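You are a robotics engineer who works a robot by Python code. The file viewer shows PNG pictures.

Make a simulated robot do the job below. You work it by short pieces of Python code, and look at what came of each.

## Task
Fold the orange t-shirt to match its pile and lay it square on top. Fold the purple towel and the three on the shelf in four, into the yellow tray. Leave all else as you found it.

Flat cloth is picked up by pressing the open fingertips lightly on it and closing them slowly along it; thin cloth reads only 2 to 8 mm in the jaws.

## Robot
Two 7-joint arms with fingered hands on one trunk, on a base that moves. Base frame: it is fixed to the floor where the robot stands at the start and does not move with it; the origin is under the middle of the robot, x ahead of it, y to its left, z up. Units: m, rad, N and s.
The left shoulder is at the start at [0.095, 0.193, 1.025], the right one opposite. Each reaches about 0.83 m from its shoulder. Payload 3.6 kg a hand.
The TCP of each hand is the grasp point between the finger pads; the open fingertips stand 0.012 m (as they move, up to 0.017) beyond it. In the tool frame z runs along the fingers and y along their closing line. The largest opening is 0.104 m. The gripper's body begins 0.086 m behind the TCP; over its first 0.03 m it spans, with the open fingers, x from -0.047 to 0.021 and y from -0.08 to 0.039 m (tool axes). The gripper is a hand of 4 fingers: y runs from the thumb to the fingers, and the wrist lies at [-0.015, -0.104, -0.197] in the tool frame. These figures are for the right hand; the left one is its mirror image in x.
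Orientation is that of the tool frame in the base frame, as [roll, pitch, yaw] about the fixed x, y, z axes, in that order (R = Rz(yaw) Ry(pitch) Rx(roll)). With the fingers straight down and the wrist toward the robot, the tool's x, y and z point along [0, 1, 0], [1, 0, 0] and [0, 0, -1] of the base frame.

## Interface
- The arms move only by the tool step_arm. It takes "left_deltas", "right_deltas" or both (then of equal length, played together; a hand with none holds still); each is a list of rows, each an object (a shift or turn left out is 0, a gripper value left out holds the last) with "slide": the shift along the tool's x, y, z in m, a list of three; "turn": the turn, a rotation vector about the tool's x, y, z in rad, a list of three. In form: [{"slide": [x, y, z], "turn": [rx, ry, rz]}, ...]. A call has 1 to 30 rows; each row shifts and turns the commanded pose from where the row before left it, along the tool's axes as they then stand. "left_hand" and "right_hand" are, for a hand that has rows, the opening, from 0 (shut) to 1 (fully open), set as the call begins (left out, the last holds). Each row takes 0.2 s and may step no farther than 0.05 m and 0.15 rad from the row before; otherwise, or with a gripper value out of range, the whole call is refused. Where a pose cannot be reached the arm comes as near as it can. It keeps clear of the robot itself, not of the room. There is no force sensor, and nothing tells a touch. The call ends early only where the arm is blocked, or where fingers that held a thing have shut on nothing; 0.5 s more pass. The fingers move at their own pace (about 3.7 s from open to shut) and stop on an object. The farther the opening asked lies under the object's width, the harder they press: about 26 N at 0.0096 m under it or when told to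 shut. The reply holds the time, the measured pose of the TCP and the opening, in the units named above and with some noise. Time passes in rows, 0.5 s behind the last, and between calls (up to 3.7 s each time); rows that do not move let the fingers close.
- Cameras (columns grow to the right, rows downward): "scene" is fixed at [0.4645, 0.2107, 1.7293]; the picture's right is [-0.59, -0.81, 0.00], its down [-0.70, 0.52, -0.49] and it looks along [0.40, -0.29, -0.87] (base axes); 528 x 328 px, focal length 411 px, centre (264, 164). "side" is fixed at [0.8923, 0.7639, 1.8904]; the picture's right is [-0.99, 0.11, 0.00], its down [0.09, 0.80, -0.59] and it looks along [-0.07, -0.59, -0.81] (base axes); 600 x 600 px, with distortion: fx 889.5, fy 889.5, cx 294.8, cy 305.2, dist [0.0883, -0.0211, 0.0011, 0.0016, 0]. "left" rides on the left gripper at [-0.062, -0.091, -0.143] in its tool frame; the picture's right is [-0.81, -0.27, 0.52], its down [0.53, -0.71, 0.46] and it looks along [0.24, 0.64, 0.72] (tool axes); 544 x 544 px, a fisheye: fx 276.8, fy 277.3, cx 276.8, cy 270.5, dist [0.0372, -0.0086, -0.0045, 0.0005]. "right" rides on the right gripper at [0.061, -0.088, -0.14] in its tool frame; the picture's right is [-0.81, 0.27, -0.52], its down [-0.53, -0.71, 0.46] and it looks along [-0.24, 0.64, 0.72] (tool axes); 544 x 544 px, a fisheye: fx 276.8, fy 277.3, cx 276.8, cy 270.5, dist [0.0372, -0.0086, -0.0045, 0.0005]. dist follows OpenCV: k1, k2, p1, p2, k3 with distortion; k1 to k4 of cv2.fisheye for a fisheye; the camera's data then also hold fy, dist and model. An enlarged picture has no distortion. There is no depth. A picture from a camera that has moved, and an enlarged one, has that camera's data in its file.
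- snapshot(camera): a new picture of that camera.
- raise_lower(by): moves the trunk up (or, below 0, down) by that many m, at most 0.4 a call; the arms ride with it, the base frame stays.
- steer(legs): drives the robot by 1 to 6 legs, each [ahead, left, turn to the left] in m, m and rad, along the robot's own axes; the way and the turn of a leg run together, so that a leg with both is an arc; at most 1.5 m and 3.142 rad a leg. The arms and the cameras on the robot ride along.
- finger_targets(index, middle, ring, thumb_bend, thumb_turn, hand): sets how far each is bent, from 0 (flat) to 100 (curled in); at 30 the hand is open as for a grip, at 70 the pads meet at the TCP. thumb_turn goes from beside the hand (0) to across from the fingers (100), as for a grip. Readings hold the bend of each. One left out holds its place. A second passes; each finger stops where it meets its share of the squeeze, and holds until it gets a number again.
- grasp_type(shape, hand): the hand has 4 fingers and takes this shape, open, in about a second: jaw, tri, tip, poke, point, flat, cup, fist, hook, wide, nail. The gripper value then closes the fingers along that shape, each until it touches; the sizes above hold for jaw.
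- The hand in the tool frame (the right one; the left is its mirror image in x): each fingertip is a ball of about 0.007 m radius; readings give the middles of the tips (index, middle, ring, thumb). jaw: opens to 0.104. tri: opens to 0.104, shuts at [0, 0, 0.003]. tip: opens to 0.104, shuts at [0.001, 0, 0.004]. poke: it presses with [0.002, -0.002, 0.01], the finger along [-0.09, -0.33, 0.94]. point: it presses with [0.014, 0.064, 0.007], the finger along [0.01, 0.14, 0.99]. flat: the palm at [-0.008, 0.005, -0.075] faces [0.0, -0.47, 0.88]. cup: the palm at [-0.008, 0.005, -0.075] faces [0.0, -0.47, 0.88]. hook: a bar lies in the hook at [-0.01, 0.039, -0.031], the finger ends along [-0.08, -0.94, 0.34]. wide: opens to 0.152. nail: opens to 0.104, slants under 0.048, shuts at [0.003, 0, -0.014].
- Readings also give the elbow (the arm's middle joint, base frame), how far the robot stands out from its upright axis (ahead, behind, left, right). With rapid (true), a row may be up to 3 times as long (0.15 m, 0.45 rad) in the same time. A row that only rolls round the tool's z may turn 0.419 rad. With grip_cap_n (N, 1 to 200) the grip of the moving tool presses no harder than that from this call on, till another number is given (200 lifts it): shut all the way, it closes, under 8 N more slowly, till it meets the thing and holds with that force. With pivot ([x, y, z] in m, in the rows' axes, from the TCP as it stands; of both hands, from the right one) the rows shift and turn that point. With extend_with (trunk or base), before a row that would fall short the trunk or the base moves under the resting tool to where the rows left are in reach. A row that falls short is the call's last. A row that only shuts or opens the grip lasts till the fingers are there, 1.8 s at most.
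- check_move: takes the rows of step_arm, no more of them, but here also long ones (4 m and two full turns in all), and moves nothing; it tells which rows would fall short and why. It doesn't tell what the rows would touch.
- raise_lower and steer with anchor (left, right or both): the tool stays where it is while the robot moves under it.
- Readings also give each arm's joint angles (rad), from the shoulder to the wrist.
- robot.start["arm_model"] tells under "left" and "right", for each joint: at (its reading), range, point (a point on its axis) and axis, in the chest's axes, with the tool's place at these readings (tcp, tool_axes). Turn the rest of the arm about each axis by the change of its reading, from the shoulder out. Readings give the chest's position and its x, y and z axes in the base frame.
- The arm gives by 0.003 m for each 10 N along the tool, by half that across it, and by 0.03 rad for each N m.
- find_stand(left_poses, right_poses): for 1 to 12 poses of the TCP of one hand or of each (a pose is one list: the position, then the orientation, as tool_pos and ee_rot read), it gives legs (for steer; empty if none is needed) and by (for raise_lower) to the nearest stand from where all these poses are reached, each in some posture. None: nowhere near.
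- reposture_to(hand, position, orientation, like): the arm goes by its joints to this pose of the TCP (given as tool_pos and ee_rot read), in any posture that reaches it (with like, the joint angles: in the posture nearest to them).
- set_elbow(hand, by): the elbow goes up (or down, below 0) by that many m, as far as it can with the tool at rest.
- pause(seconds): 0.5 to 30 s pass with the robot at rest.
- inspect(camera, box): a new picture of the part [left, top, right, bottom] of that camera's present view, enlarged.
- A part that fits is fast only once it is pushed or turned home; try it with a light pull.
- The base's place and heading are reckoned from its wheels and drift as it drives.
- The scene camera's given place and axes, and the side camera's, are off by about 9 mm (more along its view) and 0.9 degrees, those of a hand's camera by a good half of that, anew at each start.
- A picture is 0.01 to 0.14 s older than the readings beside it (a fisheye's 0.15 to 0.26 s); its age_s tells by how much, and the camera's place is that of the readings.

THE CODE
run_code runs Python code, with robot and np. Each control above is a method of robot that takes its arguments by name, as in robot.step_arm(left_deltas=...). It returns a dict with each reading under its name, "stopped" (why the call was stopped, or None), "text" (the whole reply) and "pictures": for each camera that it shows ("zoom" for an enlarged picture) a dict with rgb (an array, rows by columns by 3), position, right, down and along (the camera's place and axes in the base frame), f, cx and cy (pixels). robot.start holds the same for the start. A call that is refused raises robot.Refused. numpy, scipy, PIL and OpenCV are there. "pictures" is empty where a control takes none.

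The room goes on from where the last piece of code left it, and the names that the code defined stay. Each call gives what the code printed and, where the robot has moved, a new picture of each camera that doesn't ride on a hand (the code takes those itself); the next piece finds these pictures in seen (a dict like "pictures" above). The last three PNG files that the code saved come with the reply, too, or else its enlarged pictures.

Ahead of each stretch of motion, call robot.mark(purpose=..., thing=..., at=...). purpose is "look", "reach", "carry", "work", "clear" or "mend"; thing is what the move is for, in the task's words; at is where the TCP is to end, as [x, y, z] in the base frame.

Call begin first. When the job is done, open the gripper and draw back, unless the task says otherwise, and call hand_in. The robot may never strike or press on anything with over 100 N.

Request:
begin()

```text
The code runs in /workdir/runs/start0.
time_s: 0.0
left_tool_pos: [0.5084, 0.1071, 0.925]
left_ee_rot: [-3.141, 0.002, 1.571]
left_opening: 0.1037
left_shape: jaw
left_bend: [30.0, 30.0, 30.0, 30.0, 97.0]
left_fingertips: [[-0.0057, 0.0576, 0.0035], [0.011, 0.0588, 0.0036], [0.0284, 0.0601, 0.0001], [-0.0003, -0.0588, 0.0021]]
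left_joint angles: [2.218, 0.775, -1.232, 2.176, 1.133, -1.709, 1.295]
left_elbow: [0.338, 0.391, 1.037]
right_tool_pos: [0.4197, -0.2436, 0.9789]
right_ee_rot: [-3.142, -0.002, 1.571]
right_opening: 0.1037
right_shape: jaw
right_bend: [30.0, 30.0, 30.0, 30.0, 97.0]
right_fingertips: [[0.006, 0.0581, 0.0035], [-0.0104, 0.0579, 0.0033], [-0.0283, 0.0586, -0.0003], [-0.0006, -0.0593, 0.0017]]
right_joint angles: [0.707, 2.046, 0.375, 2.393, 1.67, -1.114, 1.023]
right_elbow: [0.112, -0.465, 1.179]
trunk travel left (down, up): [-0.253, 0.283]
robot x, y, heading: [0.0019, -0.0031, -0.001]
stands out: [0.58, 0.29, 0.46, 0.54]
chest position: [0.0793, 0.0, 1.0374]
chest axes: [[0.8028, 0.0, -0.5963], [0.0, 1.0, 0.0], [0.5963, 0.0, 0.8028]]
at 0 s; pictures: scene, side
```

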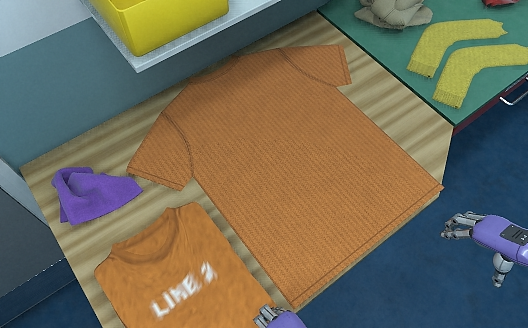

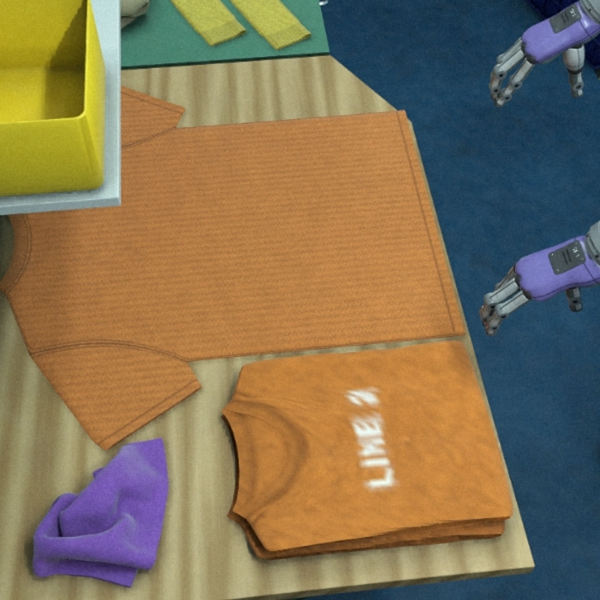

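```python
import numpy as np, cv2, json
from PIL import Image
print(robot.start.keys())
for k,v in robot.start.items():
    if k not in ('pictures','text'): print(k, v)
for k,p in robot.start['pictures'].items():
    print(k, {a:(b if a!='rgb' else b.shape) for a,b in p.items()})
L=robot.snapshot(camera='left'); R=robot.snapshot(camera='right')
print(L['text'])
for n,r in (('left',L),('right',R)):
    p=r['pictures'][n]
    print({a:(b if a!='rgb' else b.shape) for a,b in p.items()})
    Image.fromarray(p['rgb']).resize((1088,1088),Image.LANCZOS).save(n+'0.png')
```

```text
dict_keys(['stopped', 'text', 'time_s', 'left_tool_pos', 'left_ee_rot', 'left_opening', 'left_shape', 'left_bend', 'left_fingertips', 'left_joint angles', 'left_elbow', 'right_tool_pos', 'right_ee_rot', 'right_opening', 'right_shape', 'right_bend', 'right_fingertips', 'right_joint angles', 'right_elbow', 'trunk travel left (down, up)', 'robot x, y, heading', 'stands out', 'chest position', 'chest axes', 'pictures', 'arm_model'])
stopped None
time_s 0.0
left_tool_pos [0.5084, 0.1071, 0.925]
left_ee_rot [-3.141, 0.002, 1.571]
left_opening 0.1037
left_shape jaw
left_bend [30.0, 30.0, 30.0, 30.0, 97.0]
left_fingertips [[-0.0057, 0.0576, 0.0035], [0.011, 0.0588, 0.0036], [0.0284, 0.0601, 0.0001], [-0.0003, -0.0588, 0.0021]]
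left_joint angles [2.218, 0.775, -1.232, 2.176, 1.133, -1.709, 1.295]
left_elbow [0.338, 0.391, 1.037]
right_tool_pos [0.4197, -0.2436, 0.9789]
right_ee_rot [-3.142, -0.002, 1.571]
right_opening 0.1037
right_shape jaw
right_bend [30.0, 30.0, 30.0, 30.0, 97.0]
right_fingertips [[0.006, 0.0581, 0.0035], [-0.0104, 0.0579, 0.0033], [-0.0283, 0.0586, -0.0003], [-0.0006, -0.0593, 0.0017]]
right_joint angles [0.707, 2.046, 0.375, 2.393, 1.67, -1.114, 1.023]
right_elbow [0.112, -0.465, 1.179]
trunk travel left (down, up) [-0.253, 0.283]
robot x, y, heading [0.0019, -0.0031, -0.001]
stands out [0.58, 0.29, 0.46, 0.54]
chest position [0.0793, 0.0, 1.0374]
chest axes [[0.8028, 0.0, -0.5963], [0.0, 1.0, 0.0], [0.5963, 0.0, 0.8028]]
arm_model {'left': {'at': [2.21866, 0.77423, -1.23185, 2.17643, 1.13185, -1.70955, 1.29469], 'range': [[-1.15192, 2.96706], [-0.40143, 2.56563], [-2.56563, 2.56563], [0.03491, 2.51327], [-2.86234, 2.86234], [-2.00713, 2.00713], [-3.00197, 3.00197]], 'point': [[0.02, 0.1246, 0.0], [0.02, 0.1926, 0.0], [0.0734, 0.2581, 0.0404], [0.2074, 0.3911, 0.1539], [0.2211, 0.3089, 0.2029], [0.2099, 0.1224, 0.2615], [0.2627, 0.1223, 0.246]], 'axis': [[0.0, -1.0, 0.0], [-0.6034, 0.0, 0.7974], [-0.5701, -0.6992, -0.4314], [0.7545, -0.2377, -0.6118], [0.0572, 0.9524, -0.2995], [-0.2713, -0.2738, -0.9227], [-0.9595, 0.0011, 0.2818]], 'slides': [False, False, False, False, False, False, False], 'tcp': [0.4114, 0.1071, 0.1656], 'tool_axes': [[0.0007, 1.0, -0.0015], [0.8025, 0.0004, 0.5967], [0.5967, -0.0016, -0.8025]]}, 'right': {'at': [0.70651, 2.04553, 0.37437, 2.3925, 1.66958, -1.11282, 1.02206], 'range': [[-1.15192, 2.96706], [-0.40143, 2.56563], [-2.56563, 2.56563], [0.03491, 2.51327], [-2.86234, 2.86234], [-2.00713, 2.00713], [-3.00197, 3.00197]], 'point': [[0.02, -0.1246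, 0.0], [0.02, -0.1926, 0.0], [-0.0078, -0.2759, 0.0325], [-0.0581, -0.4652, 0.1333], [-0.0022, -0.4088, 0.1884], [0.1066, -0.259, 0.2521], [0.1594, -0.2589, 0.2365]], 'axis': [[0.0, -1.0, 0.0], [-0.7606, 0.0, -0.6492], [-0.2967, -0.8895, 0.3476], [-0.8156, 0.4254, 0.3922], [0.5555, 0.7652, 0.3254], [0.2414, -0.5229, 0.8175], [0.9593, 0.0014, -0.2824]], 'slides': [False, False, False, False, False, False, False], 'tcp': [0.308, -0.2436, 0.156], 'tool_axes': [[-0.001, 1.0, 0.0018], [0.8028, -0.0003, 0.5962], [0.5962, 0.002, -0.8028]]}}
scene {'position': array([0.4645, 0.2107, 1.7293]), 'right': array([-0.5916, -0.8062,  0.    ]), 'down': array([-0.7028,  0.5157, -0.49  ]), 'along': array([ 0.395 , -0.2899, -0.8717]), 'f': 410.9, 'cx': 264.0, 'cy': 164.0, 'age_s': 0.106, 'rgb': (328, 528, 3)}
right {'position': array([ 0.3311, -0.1822,  1.1188]), 'right': array([ 0.273 , -0.8127,  0.5149]), 'down': array([-0.715 , -0.5295, -0.4567]), 'along': array([ 0.6437, -0.2435, -0.7255]), 'f': 276.8, 'cx': 276.8, 'cy': 270.5, 'fy': 277.3, 'dist': array([ 0.0372, -0.0086, -0.0045,  0.0005]), 'model': 'fisheye', 'age_s': 0.195, 'rgb': (544, 544, 3)}
left {'position': array([0.4182, 0.0438, 1.0694]), 'right': array([-0.2765, -0.8103, -0.5166]), 'down': array([-0.7122,  0.5337, -0.456 ]), 'along': array([ 0.6452,  0.2419, -0.7246]), 'f': 276.8, 'cx': 276.8, 'cy': 270.5, 'fy': 277.3, 'dist': array([ 0.0372, -0.0086, -0.0045,  0.0005]), 'model': 'fisheye', 'age_s': 0.177, 'rgb': (544, 544, 3)}
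side {'position': array([0.8923, 0.7639, 1.8904]), 'right': array([-0.9936,  0.1127,  0.    ]), 'down': array([ 0.0908,  0.8006, -0.5923]), 'along': array([-0.0668, -0.5885, -0.8057]), 'f': 889.5, 'cx': 294.8, 'cy': 305.2, 'fy': 889.5, 'dist': array([ 0.0883, -0.0211,  0.0011,  0.0016,  0.    ]), 'model': 'radial', 'age_s': 0.106, 'rgb': (600, 600, 3)}
taken
{'position': array([0.4182, 0.0438, 1.0694]), 'right': array([-0.2765, -0.8103, -0.5166]), 'down': array([-0.7122,  0.5337, -0.456 ]), 'along': array([ 0.6452,  0.2419, -0.7246]), 'f': 276.8, 'cx': 276.8, 'cy': 270.5, 'fy': 277.3, 'dist': array([ 0.0372, -0.0086, -0.0045,  0.0005]), 'model': 'fisheye', 'age_s': 0.177, 'rgb': (544, 544, 3)}
{'position': array([ 0.3311, -0.1822,  1.1188]), 'right': array([ 0.273 , -0.8127,  0.5149]), 'down': array([-0.715 , -0.5295, -0.4567]), 'along': array([ 0.6437, -0.2435, -0.7255]), 'f': 276.8, 'cx': 276.8, 'cy': 270.5, 'fy': 277.3, 'dist': array([ 0.0372, -0.0086, -0.0045,  0.0005]), 'model': 'fisheye', 'age_s': 0.195, 'rgb': (544, 544, 3)}
at 0 s; pictures: left0.png, right0.png
```

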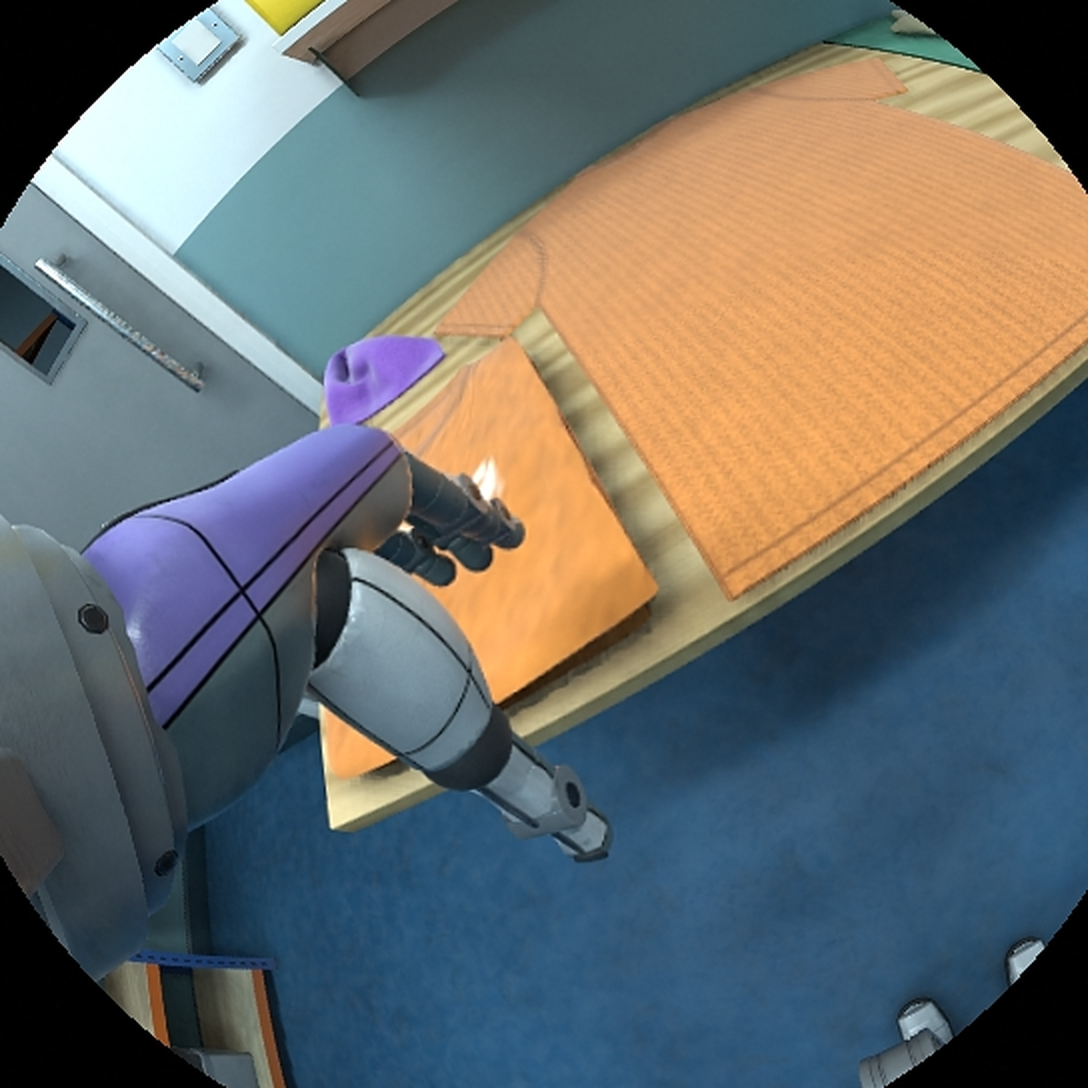

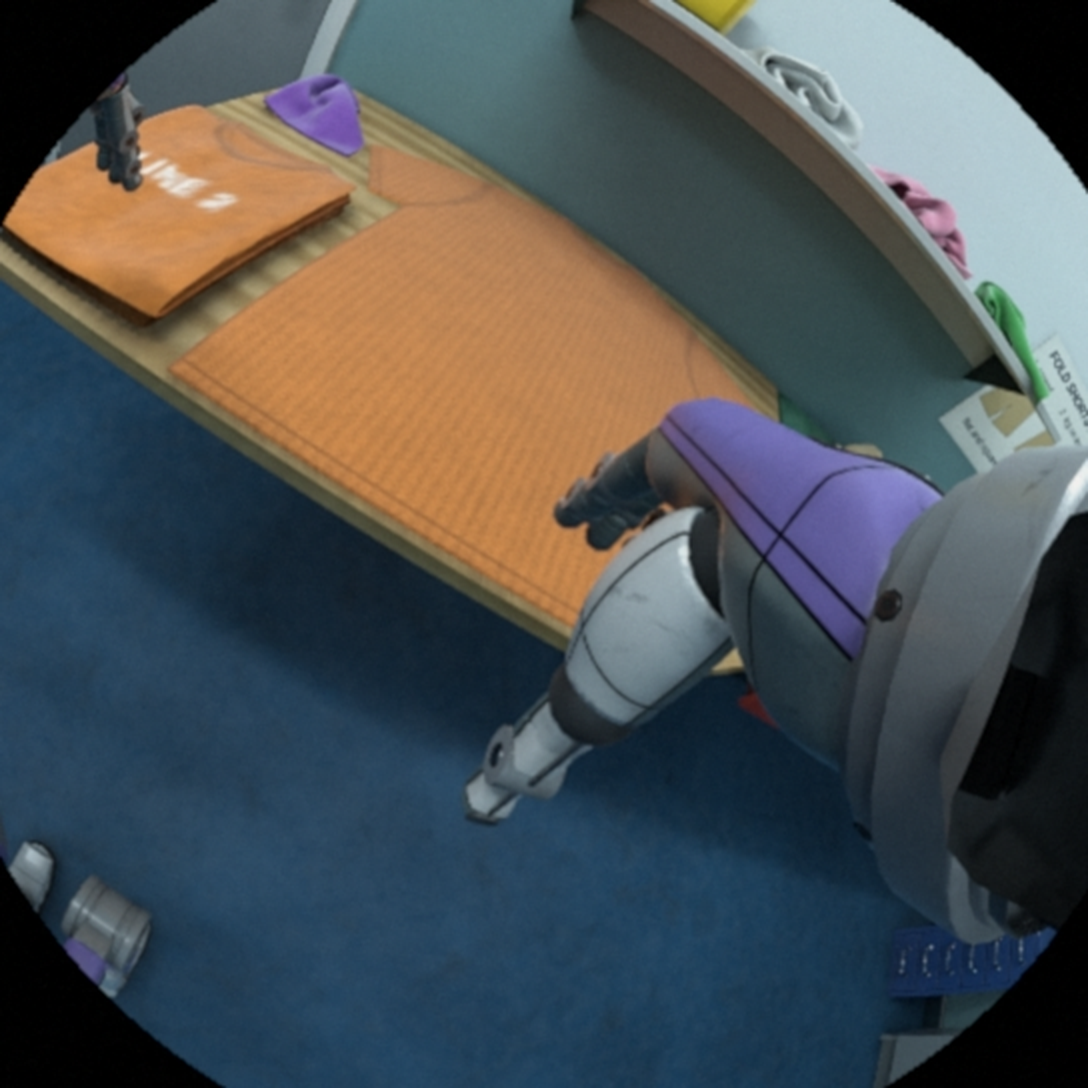

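```python
def zoom(cam, box, name):
    r=robot.inspect(camera=cam, box=box)
    p=r['pictures']['zoom']
    Image.fromarray(p['rgb']).save(name)
    print(name, {a:(b if a!='rgb' else b.shape) for a,b in p.items()})
    return p
z1=zoom('right',[440,130,544,260],'z1.png')
z2=zoom('right',[320,0,520,200],'z2.png')
z3=zoom('scene',[0,0,528,328],'z3.png')
```

```text
z1.png {'position': array([ 0.3311, -0.1822,  1.1188]), 'right': array([ 0.273 , -0.8127,  0.5149]), 'down': array([-0.715 , -0.5295, -0.4567]), 'along': array([ 0.6437, -0.2435, -0.7255]), 'f': 583.4, 'cx': -384.9, 'cy': 527.7, 'age_s': 0.195, 'rgb': (544, 544, 3)}
z2.png {'position': array([ 0.3311, -0.1822,  1.1188]), 'right': array([ 0.273 , -0.8127,  0.5149]), 'down': array([-0.715 , -0.5295, -0.4567]), 'along': array([ 0.6437, -0.2435, -0.7255]), 'f': 274.2, 'cx': -44.2, 'cy': 587.8, 'age_s': 0.195, 'rgb': (544, 544, 3)}
z3.png {'position': array([0.4645, 0.2107, 1.7293]), 'right': array([-0.5916, -0.8062,  0.    ]), 'down': array([-0.7028,  0.5157, -0.49  ]), 'along': array([ 0.395 , -0.2899, -0.8717]), 'f': 410.9, 'cx': 264.0, 'cy': 164.0, 'age_s': 0.106, 'rgb': (328, 528, 3)}
at 0 s; pictures: z1.png, z2.png, z3.png
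```

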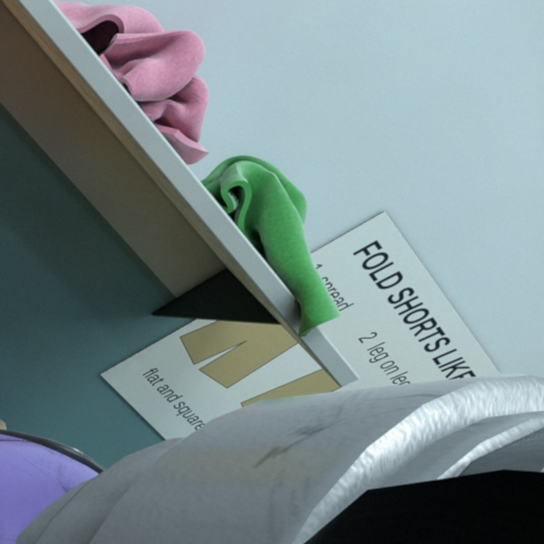

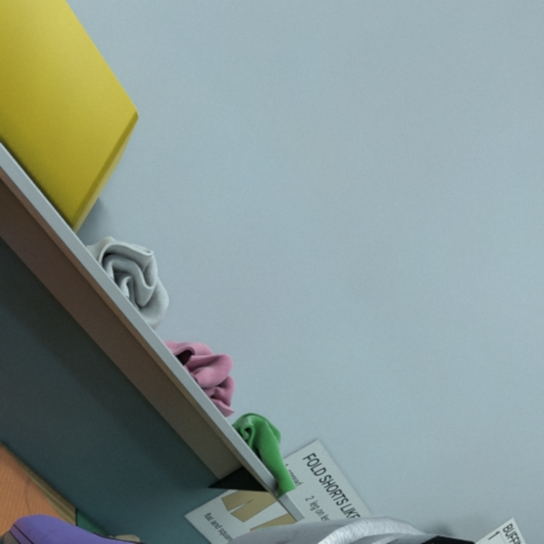

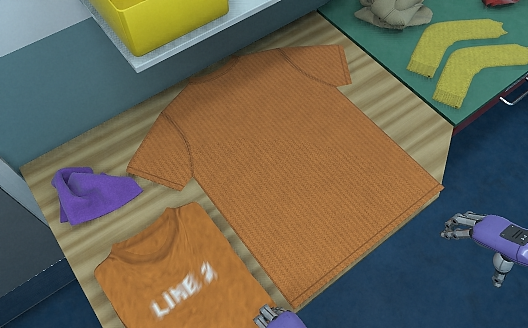

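```python
from scipy.spatial.transform import Rotation as Rot
from scipy.optimize import least_squares
def ray(p,u,v):
    fx=p['f']; fy=p.get('fy',fx)
    K=np.array([[fx,0,p['cx']],[0,fy,p['cy']],[0,0,1.]])
    pt=np.array([[[u,v]]],float)
    m=p.get('model')
    if m=='fisheye':
        x,y=(u-p['cx'])/fx,(v-p['cy'])/fy
        td=np.hypot(x,y); th=td; k=p['dist']
        for _ in range(20):
            f=th*(1+k[0]*th**2+k[1]*th**4+k[2]*th**6+k[3]*th**8)-td
            df=1+3*k[0]*th**2+5*k[1]*th**4+7*k[2]*th**6+9*k[3]*th**8
            th-=f/df
        s=np.sin(th)/max(td,1e-9)
        d=np.array([x*s,y*s,np.cos(th)])
    elif m=='radial':
        x,y=cv2.undistortPoints(pt,K,np.array(p['dist']))[0,0]; d=np.array([x,y,1])
    else:
        d=np.array([(u-p['cx'])/fx,(v-p['cy'])/fy,1])
    w=d[0]*p['right']+d[1]*p['down']+d[2]*p['along']
    return np.array(p['position'],float), w/np.linalg.norm(w)
def proj(p,X):
    X=np.atleast_2d(np.array(X,float))-p['position']
    c=np.stack([X@p['right'],X@p['down'],X@p['along']],1)
    fx=p['f']; fy=p.get('fy',fx); m=p.get('model')
    if m=='fisheye':
        r=np.hypot(c[:,0],c[:,1]); th=np.arctan2(r,c[:,2]); k=p['dist']
        td=th*(1+k[0]*th**2+k[1]*th**4+k[2]*th**6+k[3]*th**8)
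        x=c[:,0]/np.maximum(r,1e-9)*td; y=c[:,1]/np.maximum(r,1e-9)*td
    else:
        x=c[:,0]/c[:,2]; y=c[:,1]/c[:,2]
        if m=='radial':
            k1,k2,p1,p2,k3=p['dist']; r2=x*x+y*y; g=1+k1*r2+k2*r2**2+k3*r2**3
            x,y=x*g+2*p1*x*y+p2*(r2+2*x*x), y*g+p1*(r2+2*y*y)+2*p2*x*y
    return np.stack([fx*x+p['cx'],fy*y+p['cy']],1)
def onz(p,u,v,z):
    o,d=ray(p,u,v); return o+d*(z-o[2])/d[2]
def tri(obs):
    A=np.zeros((3,3)); b=np.zeros(3); rs=[ray(*o) for o in obs]
    for o,d in rs:
        M=np.eye(3)-np.outer(d,d); A+=M; b+=M@o
    X=np.linalg.solve(A,b)
    return X,[float(np.linalg.norm(np.cross(X-o,d))) for o,d in rs]
S0=robot.start['pictures']['scene']; D0=robot.start['pictures']['side']
L0=L['pictures']['left']; R0=R['pictures']['right']
zp=zoom('side',[200,310,550,600],'z1.png')
zt=zoom('side',[10,400,210,600],'z2.png')
zs=zoom('side',[0,150,200,400],'z3.png')
```

```text
z1.png {'position': array([0.8923, 0.7639, 1.8904]), 'right': array([-0.9936,  0.1127,  0.    ]), 'down': array([ 0.0908,  0.8006, -0.5923]), 'along': array([-0.0668, -0.5885, -0.8057]), 'f': 1534.3, 'cx': 163.3, 'cy': 76.5, 'age_s': 0.106, 'rgb': (600, 600, 3)}
z2.png {'position': array([0.8923, 0.7639, 1.8904]), 'right': array([-0.9936,  0.1127,  0.    ]), 'down': array([ 0.0908,  0.8006, -0.5923]), 'along': array([-0.0668, -0.5885, -0.8057]), 'f': 2690.3, 'cx': 854.3, 'cy': -283.1, 'age_s': 0.106, 'rgb': (600, 600, 3)}
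z3.png {'position': array([0.8923, 0.7639, 1.8904]), 'right': array([-0.9936,  0.1127,  0.    ]), 'down': array([ 0.0908,  0.8006, -0.5923]), 'along': array([-0.0668, -0.5885, -0.8057]), 'f': 2140.1, 'cx': 730.0, 'cy': 372.3, 'age_s': 0.106, 'rgb': (600, 600, 3)}
at 0 s; pictures: z1.png, z2.png, z3.png
```

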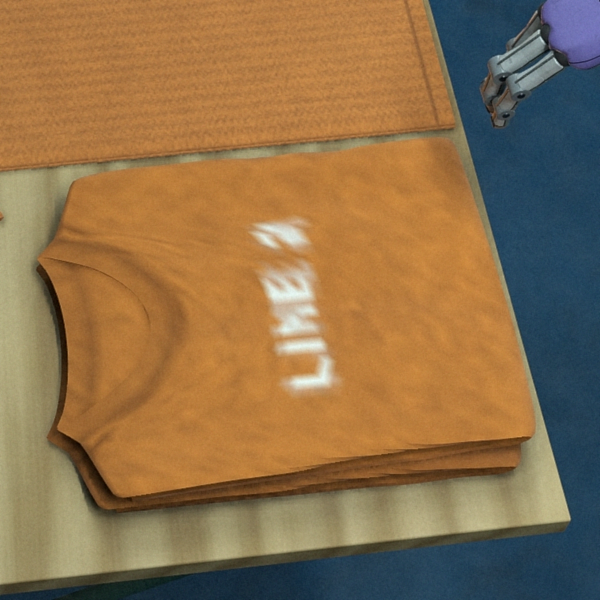

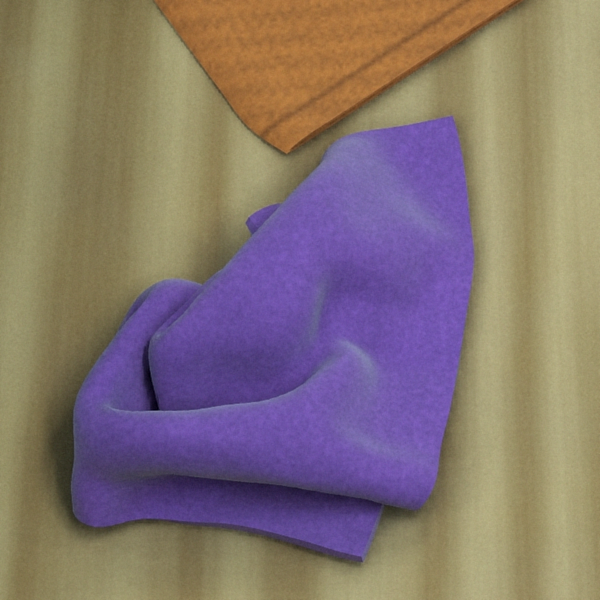

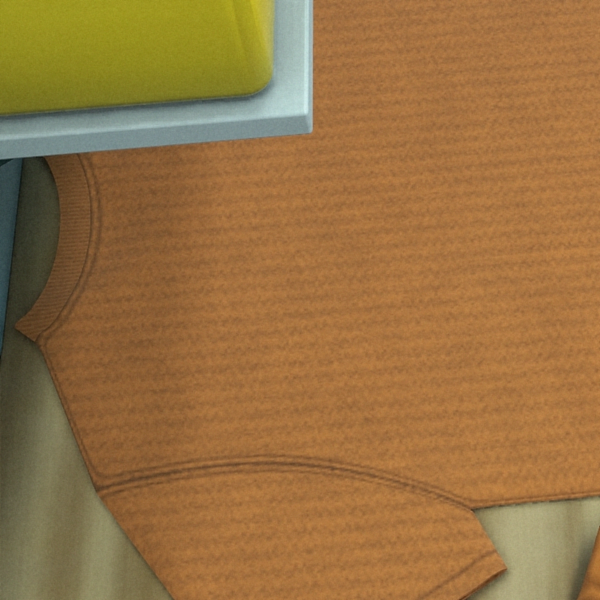

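```python
za=zoom('scene',[10,140,310,328],'z1.png')
zb=zoom('scene',[260,0,528,220],'z2.png')
zc=zoom('scene',[80,0,300,140],'z3.png')
pts={
'hemL':[(S0,293,308),(D0,465,334),(L0,733/2,599/2),(R0,169/2,370/2)],
'hemR':[(S0,444,187),(D0,404,110)],
'sleeveL_far':[(S0,127,170),(D0,106,449),(L0,435/2,333/2),(R0,368/2,146/2)],
'sleeveL_near':[(S0,182,191),(D0,202,386),(L0,509/2,338/2),(R0,369/2,189/2)],
'pitL':[(S0,194,177),(D0,188,360),(L0,540/2,308/2),(R0,402/2,207/2)],
'sleeveR_near':[(S0,352,84),(D0,186,109),(L0,908/2,92/2)],
'pitR':[(S0,336,87),(D0,178,128),(L0,877/2,100/2)],
'pileFR':[(S0,198,202),(D0,244,365),(L0,511/2,337/2),(R0,354/2,186/2)],
'pileFL':[(S0,95,272),(D0,267,550)],
'pileNR':[(D0,464,340),(L0,658/2,588/2),(R0,158/2,316/2)],
'tableNL':[(D0,534,567),(L0,331/2,826/2)],
'shelfcorner':[(S0,136,67),(D0,121,199)],
'purpleTip':[(S0,143,190),(D0,162,438),(L0,446/2,355/2),(R0,350/2,155/2)],
}
for k,o in pts.items():
    X,e=tri(o); print(k,X.round(3),np.round(e,3))
```

```text
z1.png {'position': array([0.4645, 0.2107, 1.7293]), 'right': array([-0.5916, -0.8062,  0.    ]), 'down': array([-0.7028,  0.5157, -0.49  ]), 'along': array([ 0.395 , -0.2899, -0.8717]), 'f': 717.0, 'cx': 445.4, 'cy': 41.9, 'age_s': 0.106, 'rgb': (328, 528, 3)}
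z2.png {'position': array([0.4645, 0.2107, 1.7293]), 'right': array([-0.5916, -0.8062,  0.    ]), 'down': array([-0.7028,  0.5157, -0.49  ]), 'along': array([ 0.395 , -0.2899, -0.8717]), 'f': 612.7, 'cx': 134.4, 'cy': 244.5, 'age_s': 0.106, 'rgb': (328, 528, 3)}
z3.png {'position': array([0.4645, 0.2107, 1.7293]), 'right': array([-0.5916, -0.8062,  0.    ]), 'down': array([-0.7028,  0.5157, -0.49  ]), 'along': array([ 0.395 , -0.2899, -0.8717]), 'f': 962.8, 'cx': 437.4, 'cy': 384.2, 'age_s': 0.106, 'rgb': (328, 528, 3)}
hemL [0.56  0.048 0.785] [0.012 0.01  0.004 0.012]
hemR [ 0.564 -0.409  0.828] [0.004 0.004]
sleeveL_far [1.086 0.184 0.782] [0.013 0.014 0.004 0.011]
sleeveL_near [0.951 0.099 0.785] [0.012 0.012 0.005 0.007]
pitL [0.968 0.053 0.781] [0.012 0.014 0.006 0.009]
sleeveR_near [ 0.95  -0.473  0.797] [0.007 0.015 0.009]
pitR [ 0.966 -0.429  0.796] [0.009 0.013 0.008]
pileFR [0.887 0.089 0.816] [0.009 0.011 0.005 0.008]
pileFL [0.875 0.364 0.839] [0.008 0.008]
pileNR [0.572 0.072 0.817] [0.005 0.011 0.011]
tableNL [0.55  0.394 0.786] [0.001 0.001]
shelfcorner [1.001 0.094 1.188] [0.003 0.003]
purpleTip [1.011 0.176 0.785] [0.014 0.012 0.005 0.01 ]
at 0 s; pictures: z1.png, z2.png, z3.png
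```

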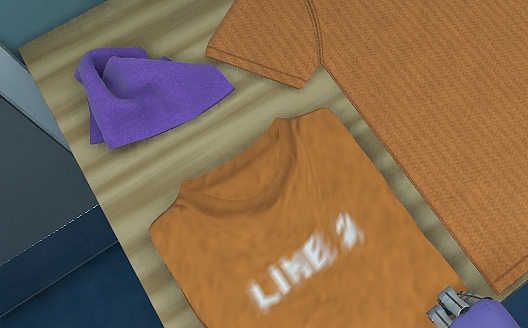

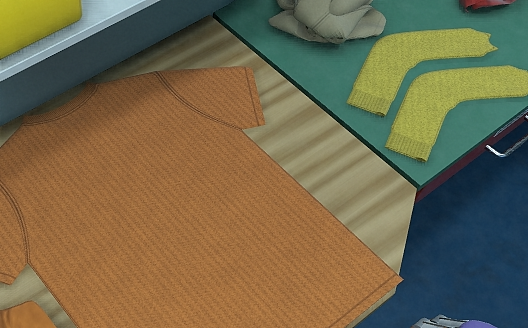

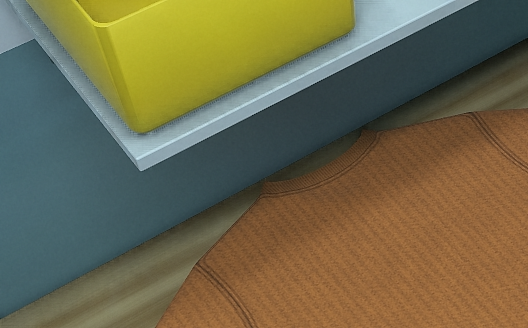

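```python
from PIL import ImageDraw
def ortho(p,z,xr=(0.45,1.3),yr=(-0.75,0.5),res=0.00125,grid=0.1,name=None):
    xs=np.arange(xr[1],xr[0],-res); ys=np.arange(yr[1],yr[0],-res)
    Y,X=np.meshgrid(ys,xs)
    P=np.stack([X.ravel(),Y.ravel(),np.full(X.size,z)],1)
    uv=proj(p,P).astype(np.float32)
    bad=((P-p['position'])@p['along'])<(0.0 if p.get('model')!='fisheye' else -9)
    uv[bad]=-10
    im=cv2.remap(p['rgb'],uv[:,0].reshape(X.shape),uv[:,1].reshape(X.shape),cv2.INTER_CUBIC)
    if grid:
        I=Image.fromarray(im); d=ImageDraw.Draw(I,'RGBA')
        for x in np.arange(np.ceil(xr[0]/grid)*grid,xr[1],grid):
            r=(xr[1]-x)/res; d.line([(0,r),(I.width,r)],fill=(255,255,255,70)); d.text((2,r-11),'%.2f'%x,fill=(255,255,0,255))
        for y in np.arange(np.ceil(yr[0]/grid)*grid,yr[1],grid):
            c=(yr[1]-y)/res; d.line([(c,0),(c,I.height)],fill=(255,255,255,70)); d.text((c+2,2),'%.2f'%y,fill=(255,255,0,255))
        im=np.array(I)
    if name: Image.fromarray(im).save(name)
    return im
ortho(S0,0.785,name='o1.png'); ortho(D0,0.785,name='o2.png'); ortho(L0,0.785,name='o3.png');
```

```text
at 0 s; pictures: o1.png, o2.png, o3.png
```

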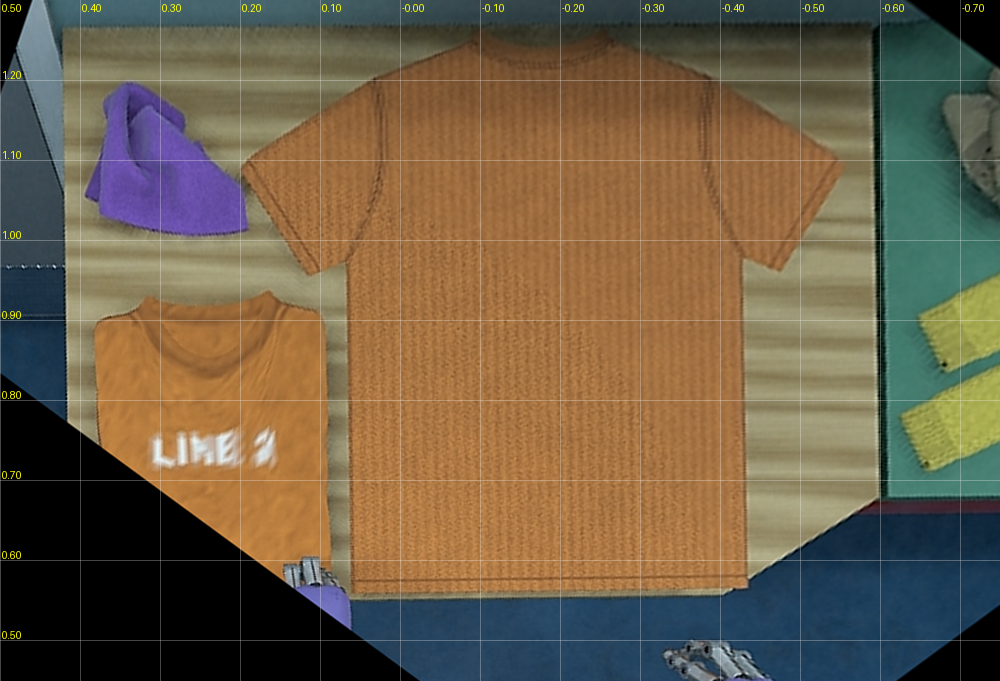

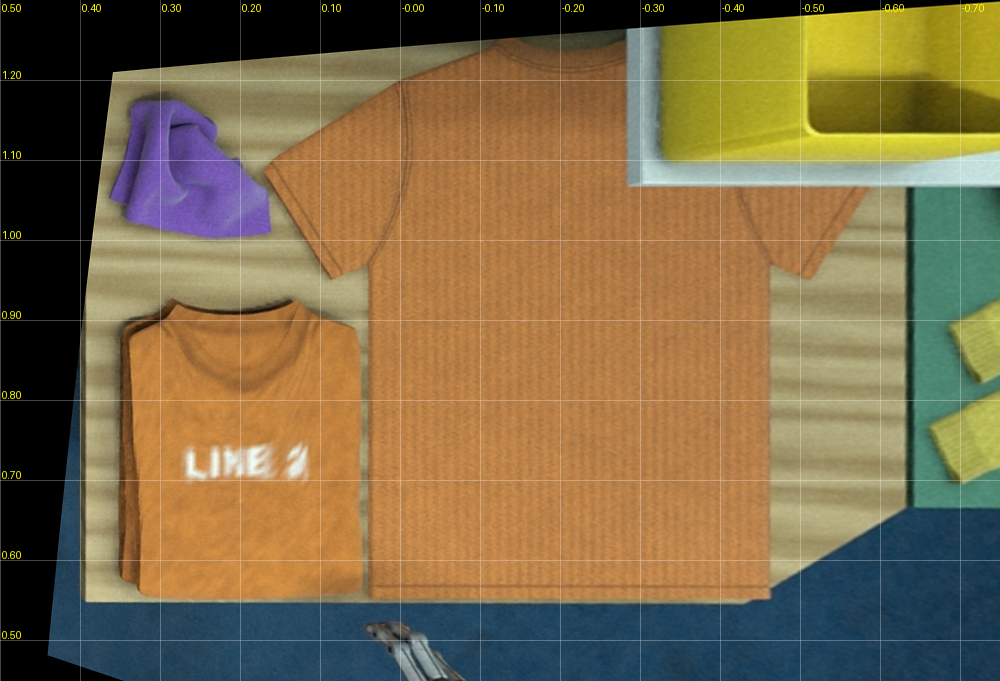

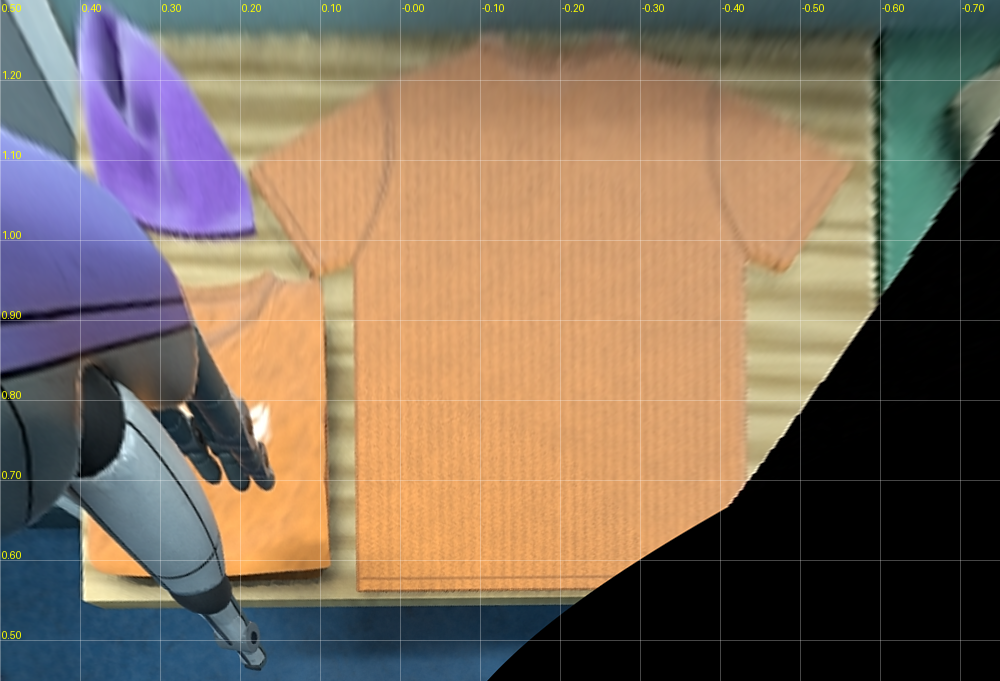

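```python
import time, copy
def zoom_at(cam,base,X,half):
    u,v=proj(base,X)[0]; H,W=base['rgb'].shape[:2]
    if not(0<=u<W and 0<=v<H): return None
    box=[int(max(0,u-half)),int(max(0,v-half)),int(min(W,u+half)),int(min(H,v+half))]
    try: return robot.inspect(camera=cam,box=box)['pictures']['zoom']
    except robot.Refused as e:
        print(e); return None
LM={'hemL':(0.56,0.053),'hemR':(0.56,-0.44),'slLf':(1.088,0.185),'slLn':(0.953,0.102),'pitL':(0.97,0.055),'slRn':(0.958,-0.485),'pitR':(0.973,-0.44),'slRf':(1.095,-0.565),'tNL':(0.55,0.40),'tFL':(1.265,0.415),'tCh':(0.672,-0.61),'colL':(1.255,-0.11)}
cams0={'scene':S0,'side':D0,'left':L0,'right':R0}
ZZ={}
t0=time.time()
for k,(x,y) in LM.items():
    for c,b in cams0.items():
        ZZ[k,c]=zoom_at(c,b,[x,y,0.785],45)
print(time.time()-t0)
def patch(p,x,y,z,h=0.04,res=0.0004):
    return ortho(p,z,(x-h,x+h),(y-h,y+h),res,grid=0)[:int(round(2*h/res)),:int(round(2*h/res))]
keys=list(LM)
for part in range(2):
    rows=[]
    for c in cams0:
        row=[]
        for k in keys[part*6:part*6+6]:
            p=ZZ[k,c]
            im=patch(p,*LM[k],0.785) if p is not None else np.zeros((200,200,3),np.uint8)
            im=np.ascontiguousarray(im); cv2.putText(im,k+' '+c,(2,12),0,0.4,(255,255,255),1); im[:,0]=255; im[0]=255
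            row.append(im)
        rows.append(np.hstack(row))
    Image.fromarray(np.vstack(rows)).save('m%d.png'%part)
```

```text
13.74787712097168
at 0 s; pictures: m0.png, m1.png
```

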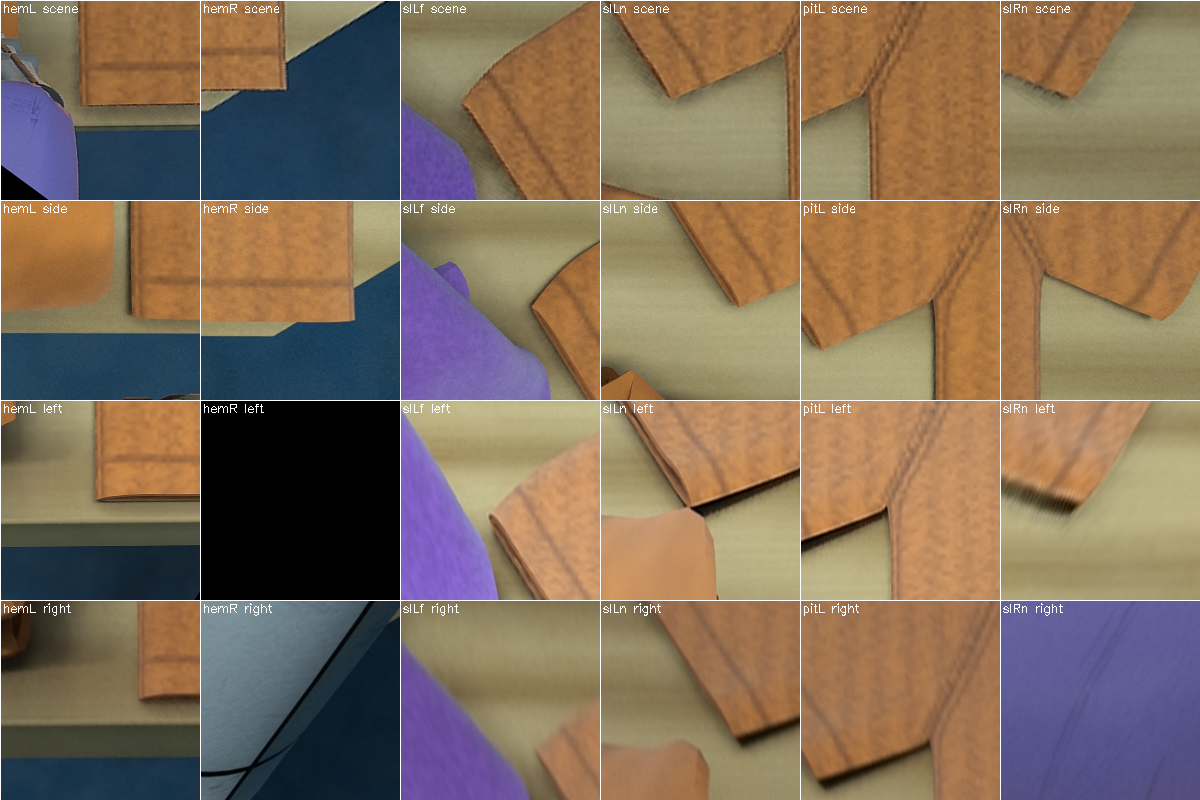

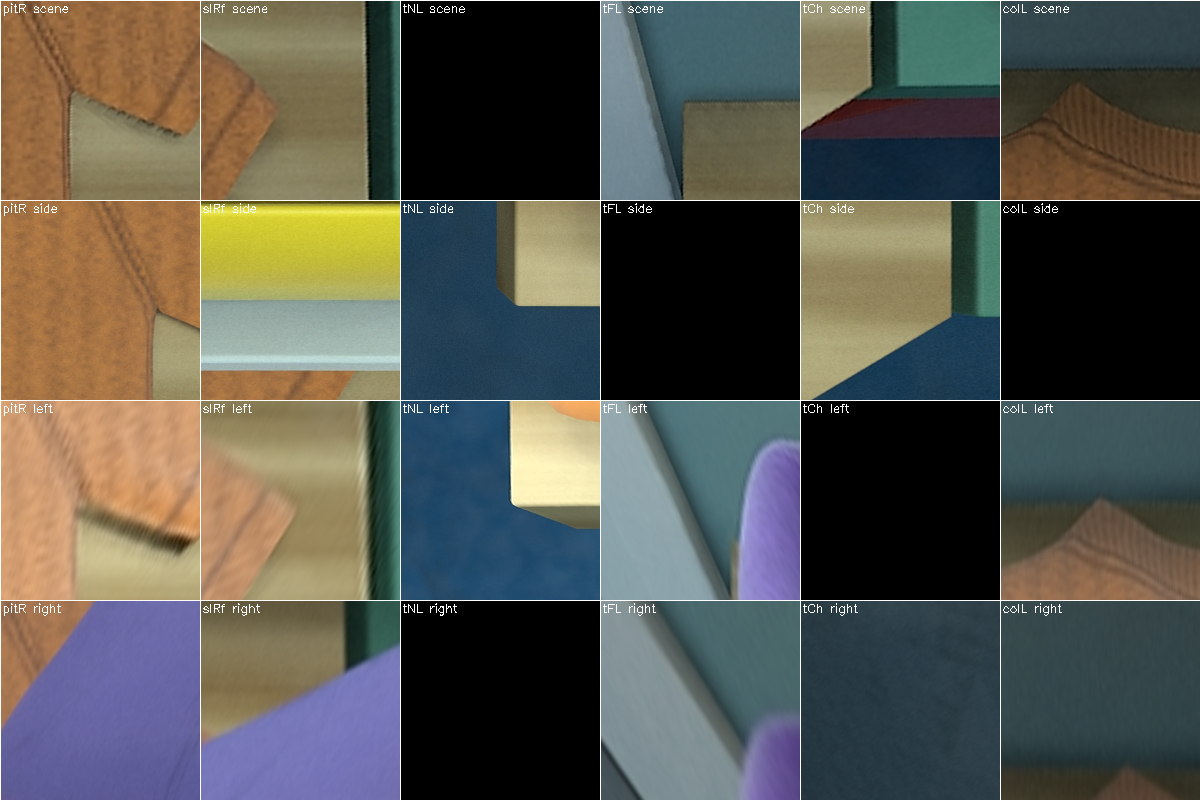

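```python
def Rm(rpy): return Rot.from_euler('xyz',rpy).as_matrix()
def tips(r,h):
    return np.array(r[h+'_tool_pos'])+np.array(r[h+'_fingertips'])@Rm(r[h+'_ee_rot']).T
st=robot.start
def overlay(p,Xs,rad=0.007,size=None):
    im=np.ascontiguousarray(p['rgb'].copy())
    for i,X in enumerate(Xs):
        u,v=proj(p,X)[0]; d=np.linalg.norm(X-p['position']); 
        u2,v2=proj(p,X+rad*np.cross(X-p['position'],p['down'])/np.linalg.norm(np.cross(X-p['position'],p['down'])))[0]
        cv2.circle(im,(int(u*16),int(v*16)),int(np.hypot(u2-u,v2-v)*16),(0,255,0),1,cv2.LINE_AA,4)
    return im
TZ={}
out=[]
for c,h,half,idx in (('left','left',35,[0,1,2]),('left','left',35,[3]),('right','right',35,[0,1,2]),('right','right',35,[3])):
    T=tips(st,h)[idx]; p=zoom_at(c,cams0[c],T.mean(0),half); TZ[c,h,idx[0]]=p
    out.append(overlay(p,T))
Image.fromarray(np.vstack([np.hstack(out[:2]),np.hstack(out[2:])])).save('m0.png')
out=[]
for c,h,half in (('side','left',70),('side','right',70)):
    T=tips(st,h); p=zoom_at(c,cams0[c],T.mean(0),half); TZ[c,h]=p; out.append(overlay(p,T))
Image.fromarray(np.hstack(out)).save('m1.png')
out=[]
for c,h,half in (('scene','left',30),('scene','right',45)):
    T=tips(st,h); p=zoom_at(c,cams0[c],T[:3].mean(0) if h=='left' else T.mean(0),half); TZ[c,h]=p; out.append(overlay(p,T))
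Image.fromarray(np.hstack(out)).save('m2.png')
```

```text
at 0 s; pictures: m0.png, m1.png, m2.png
```

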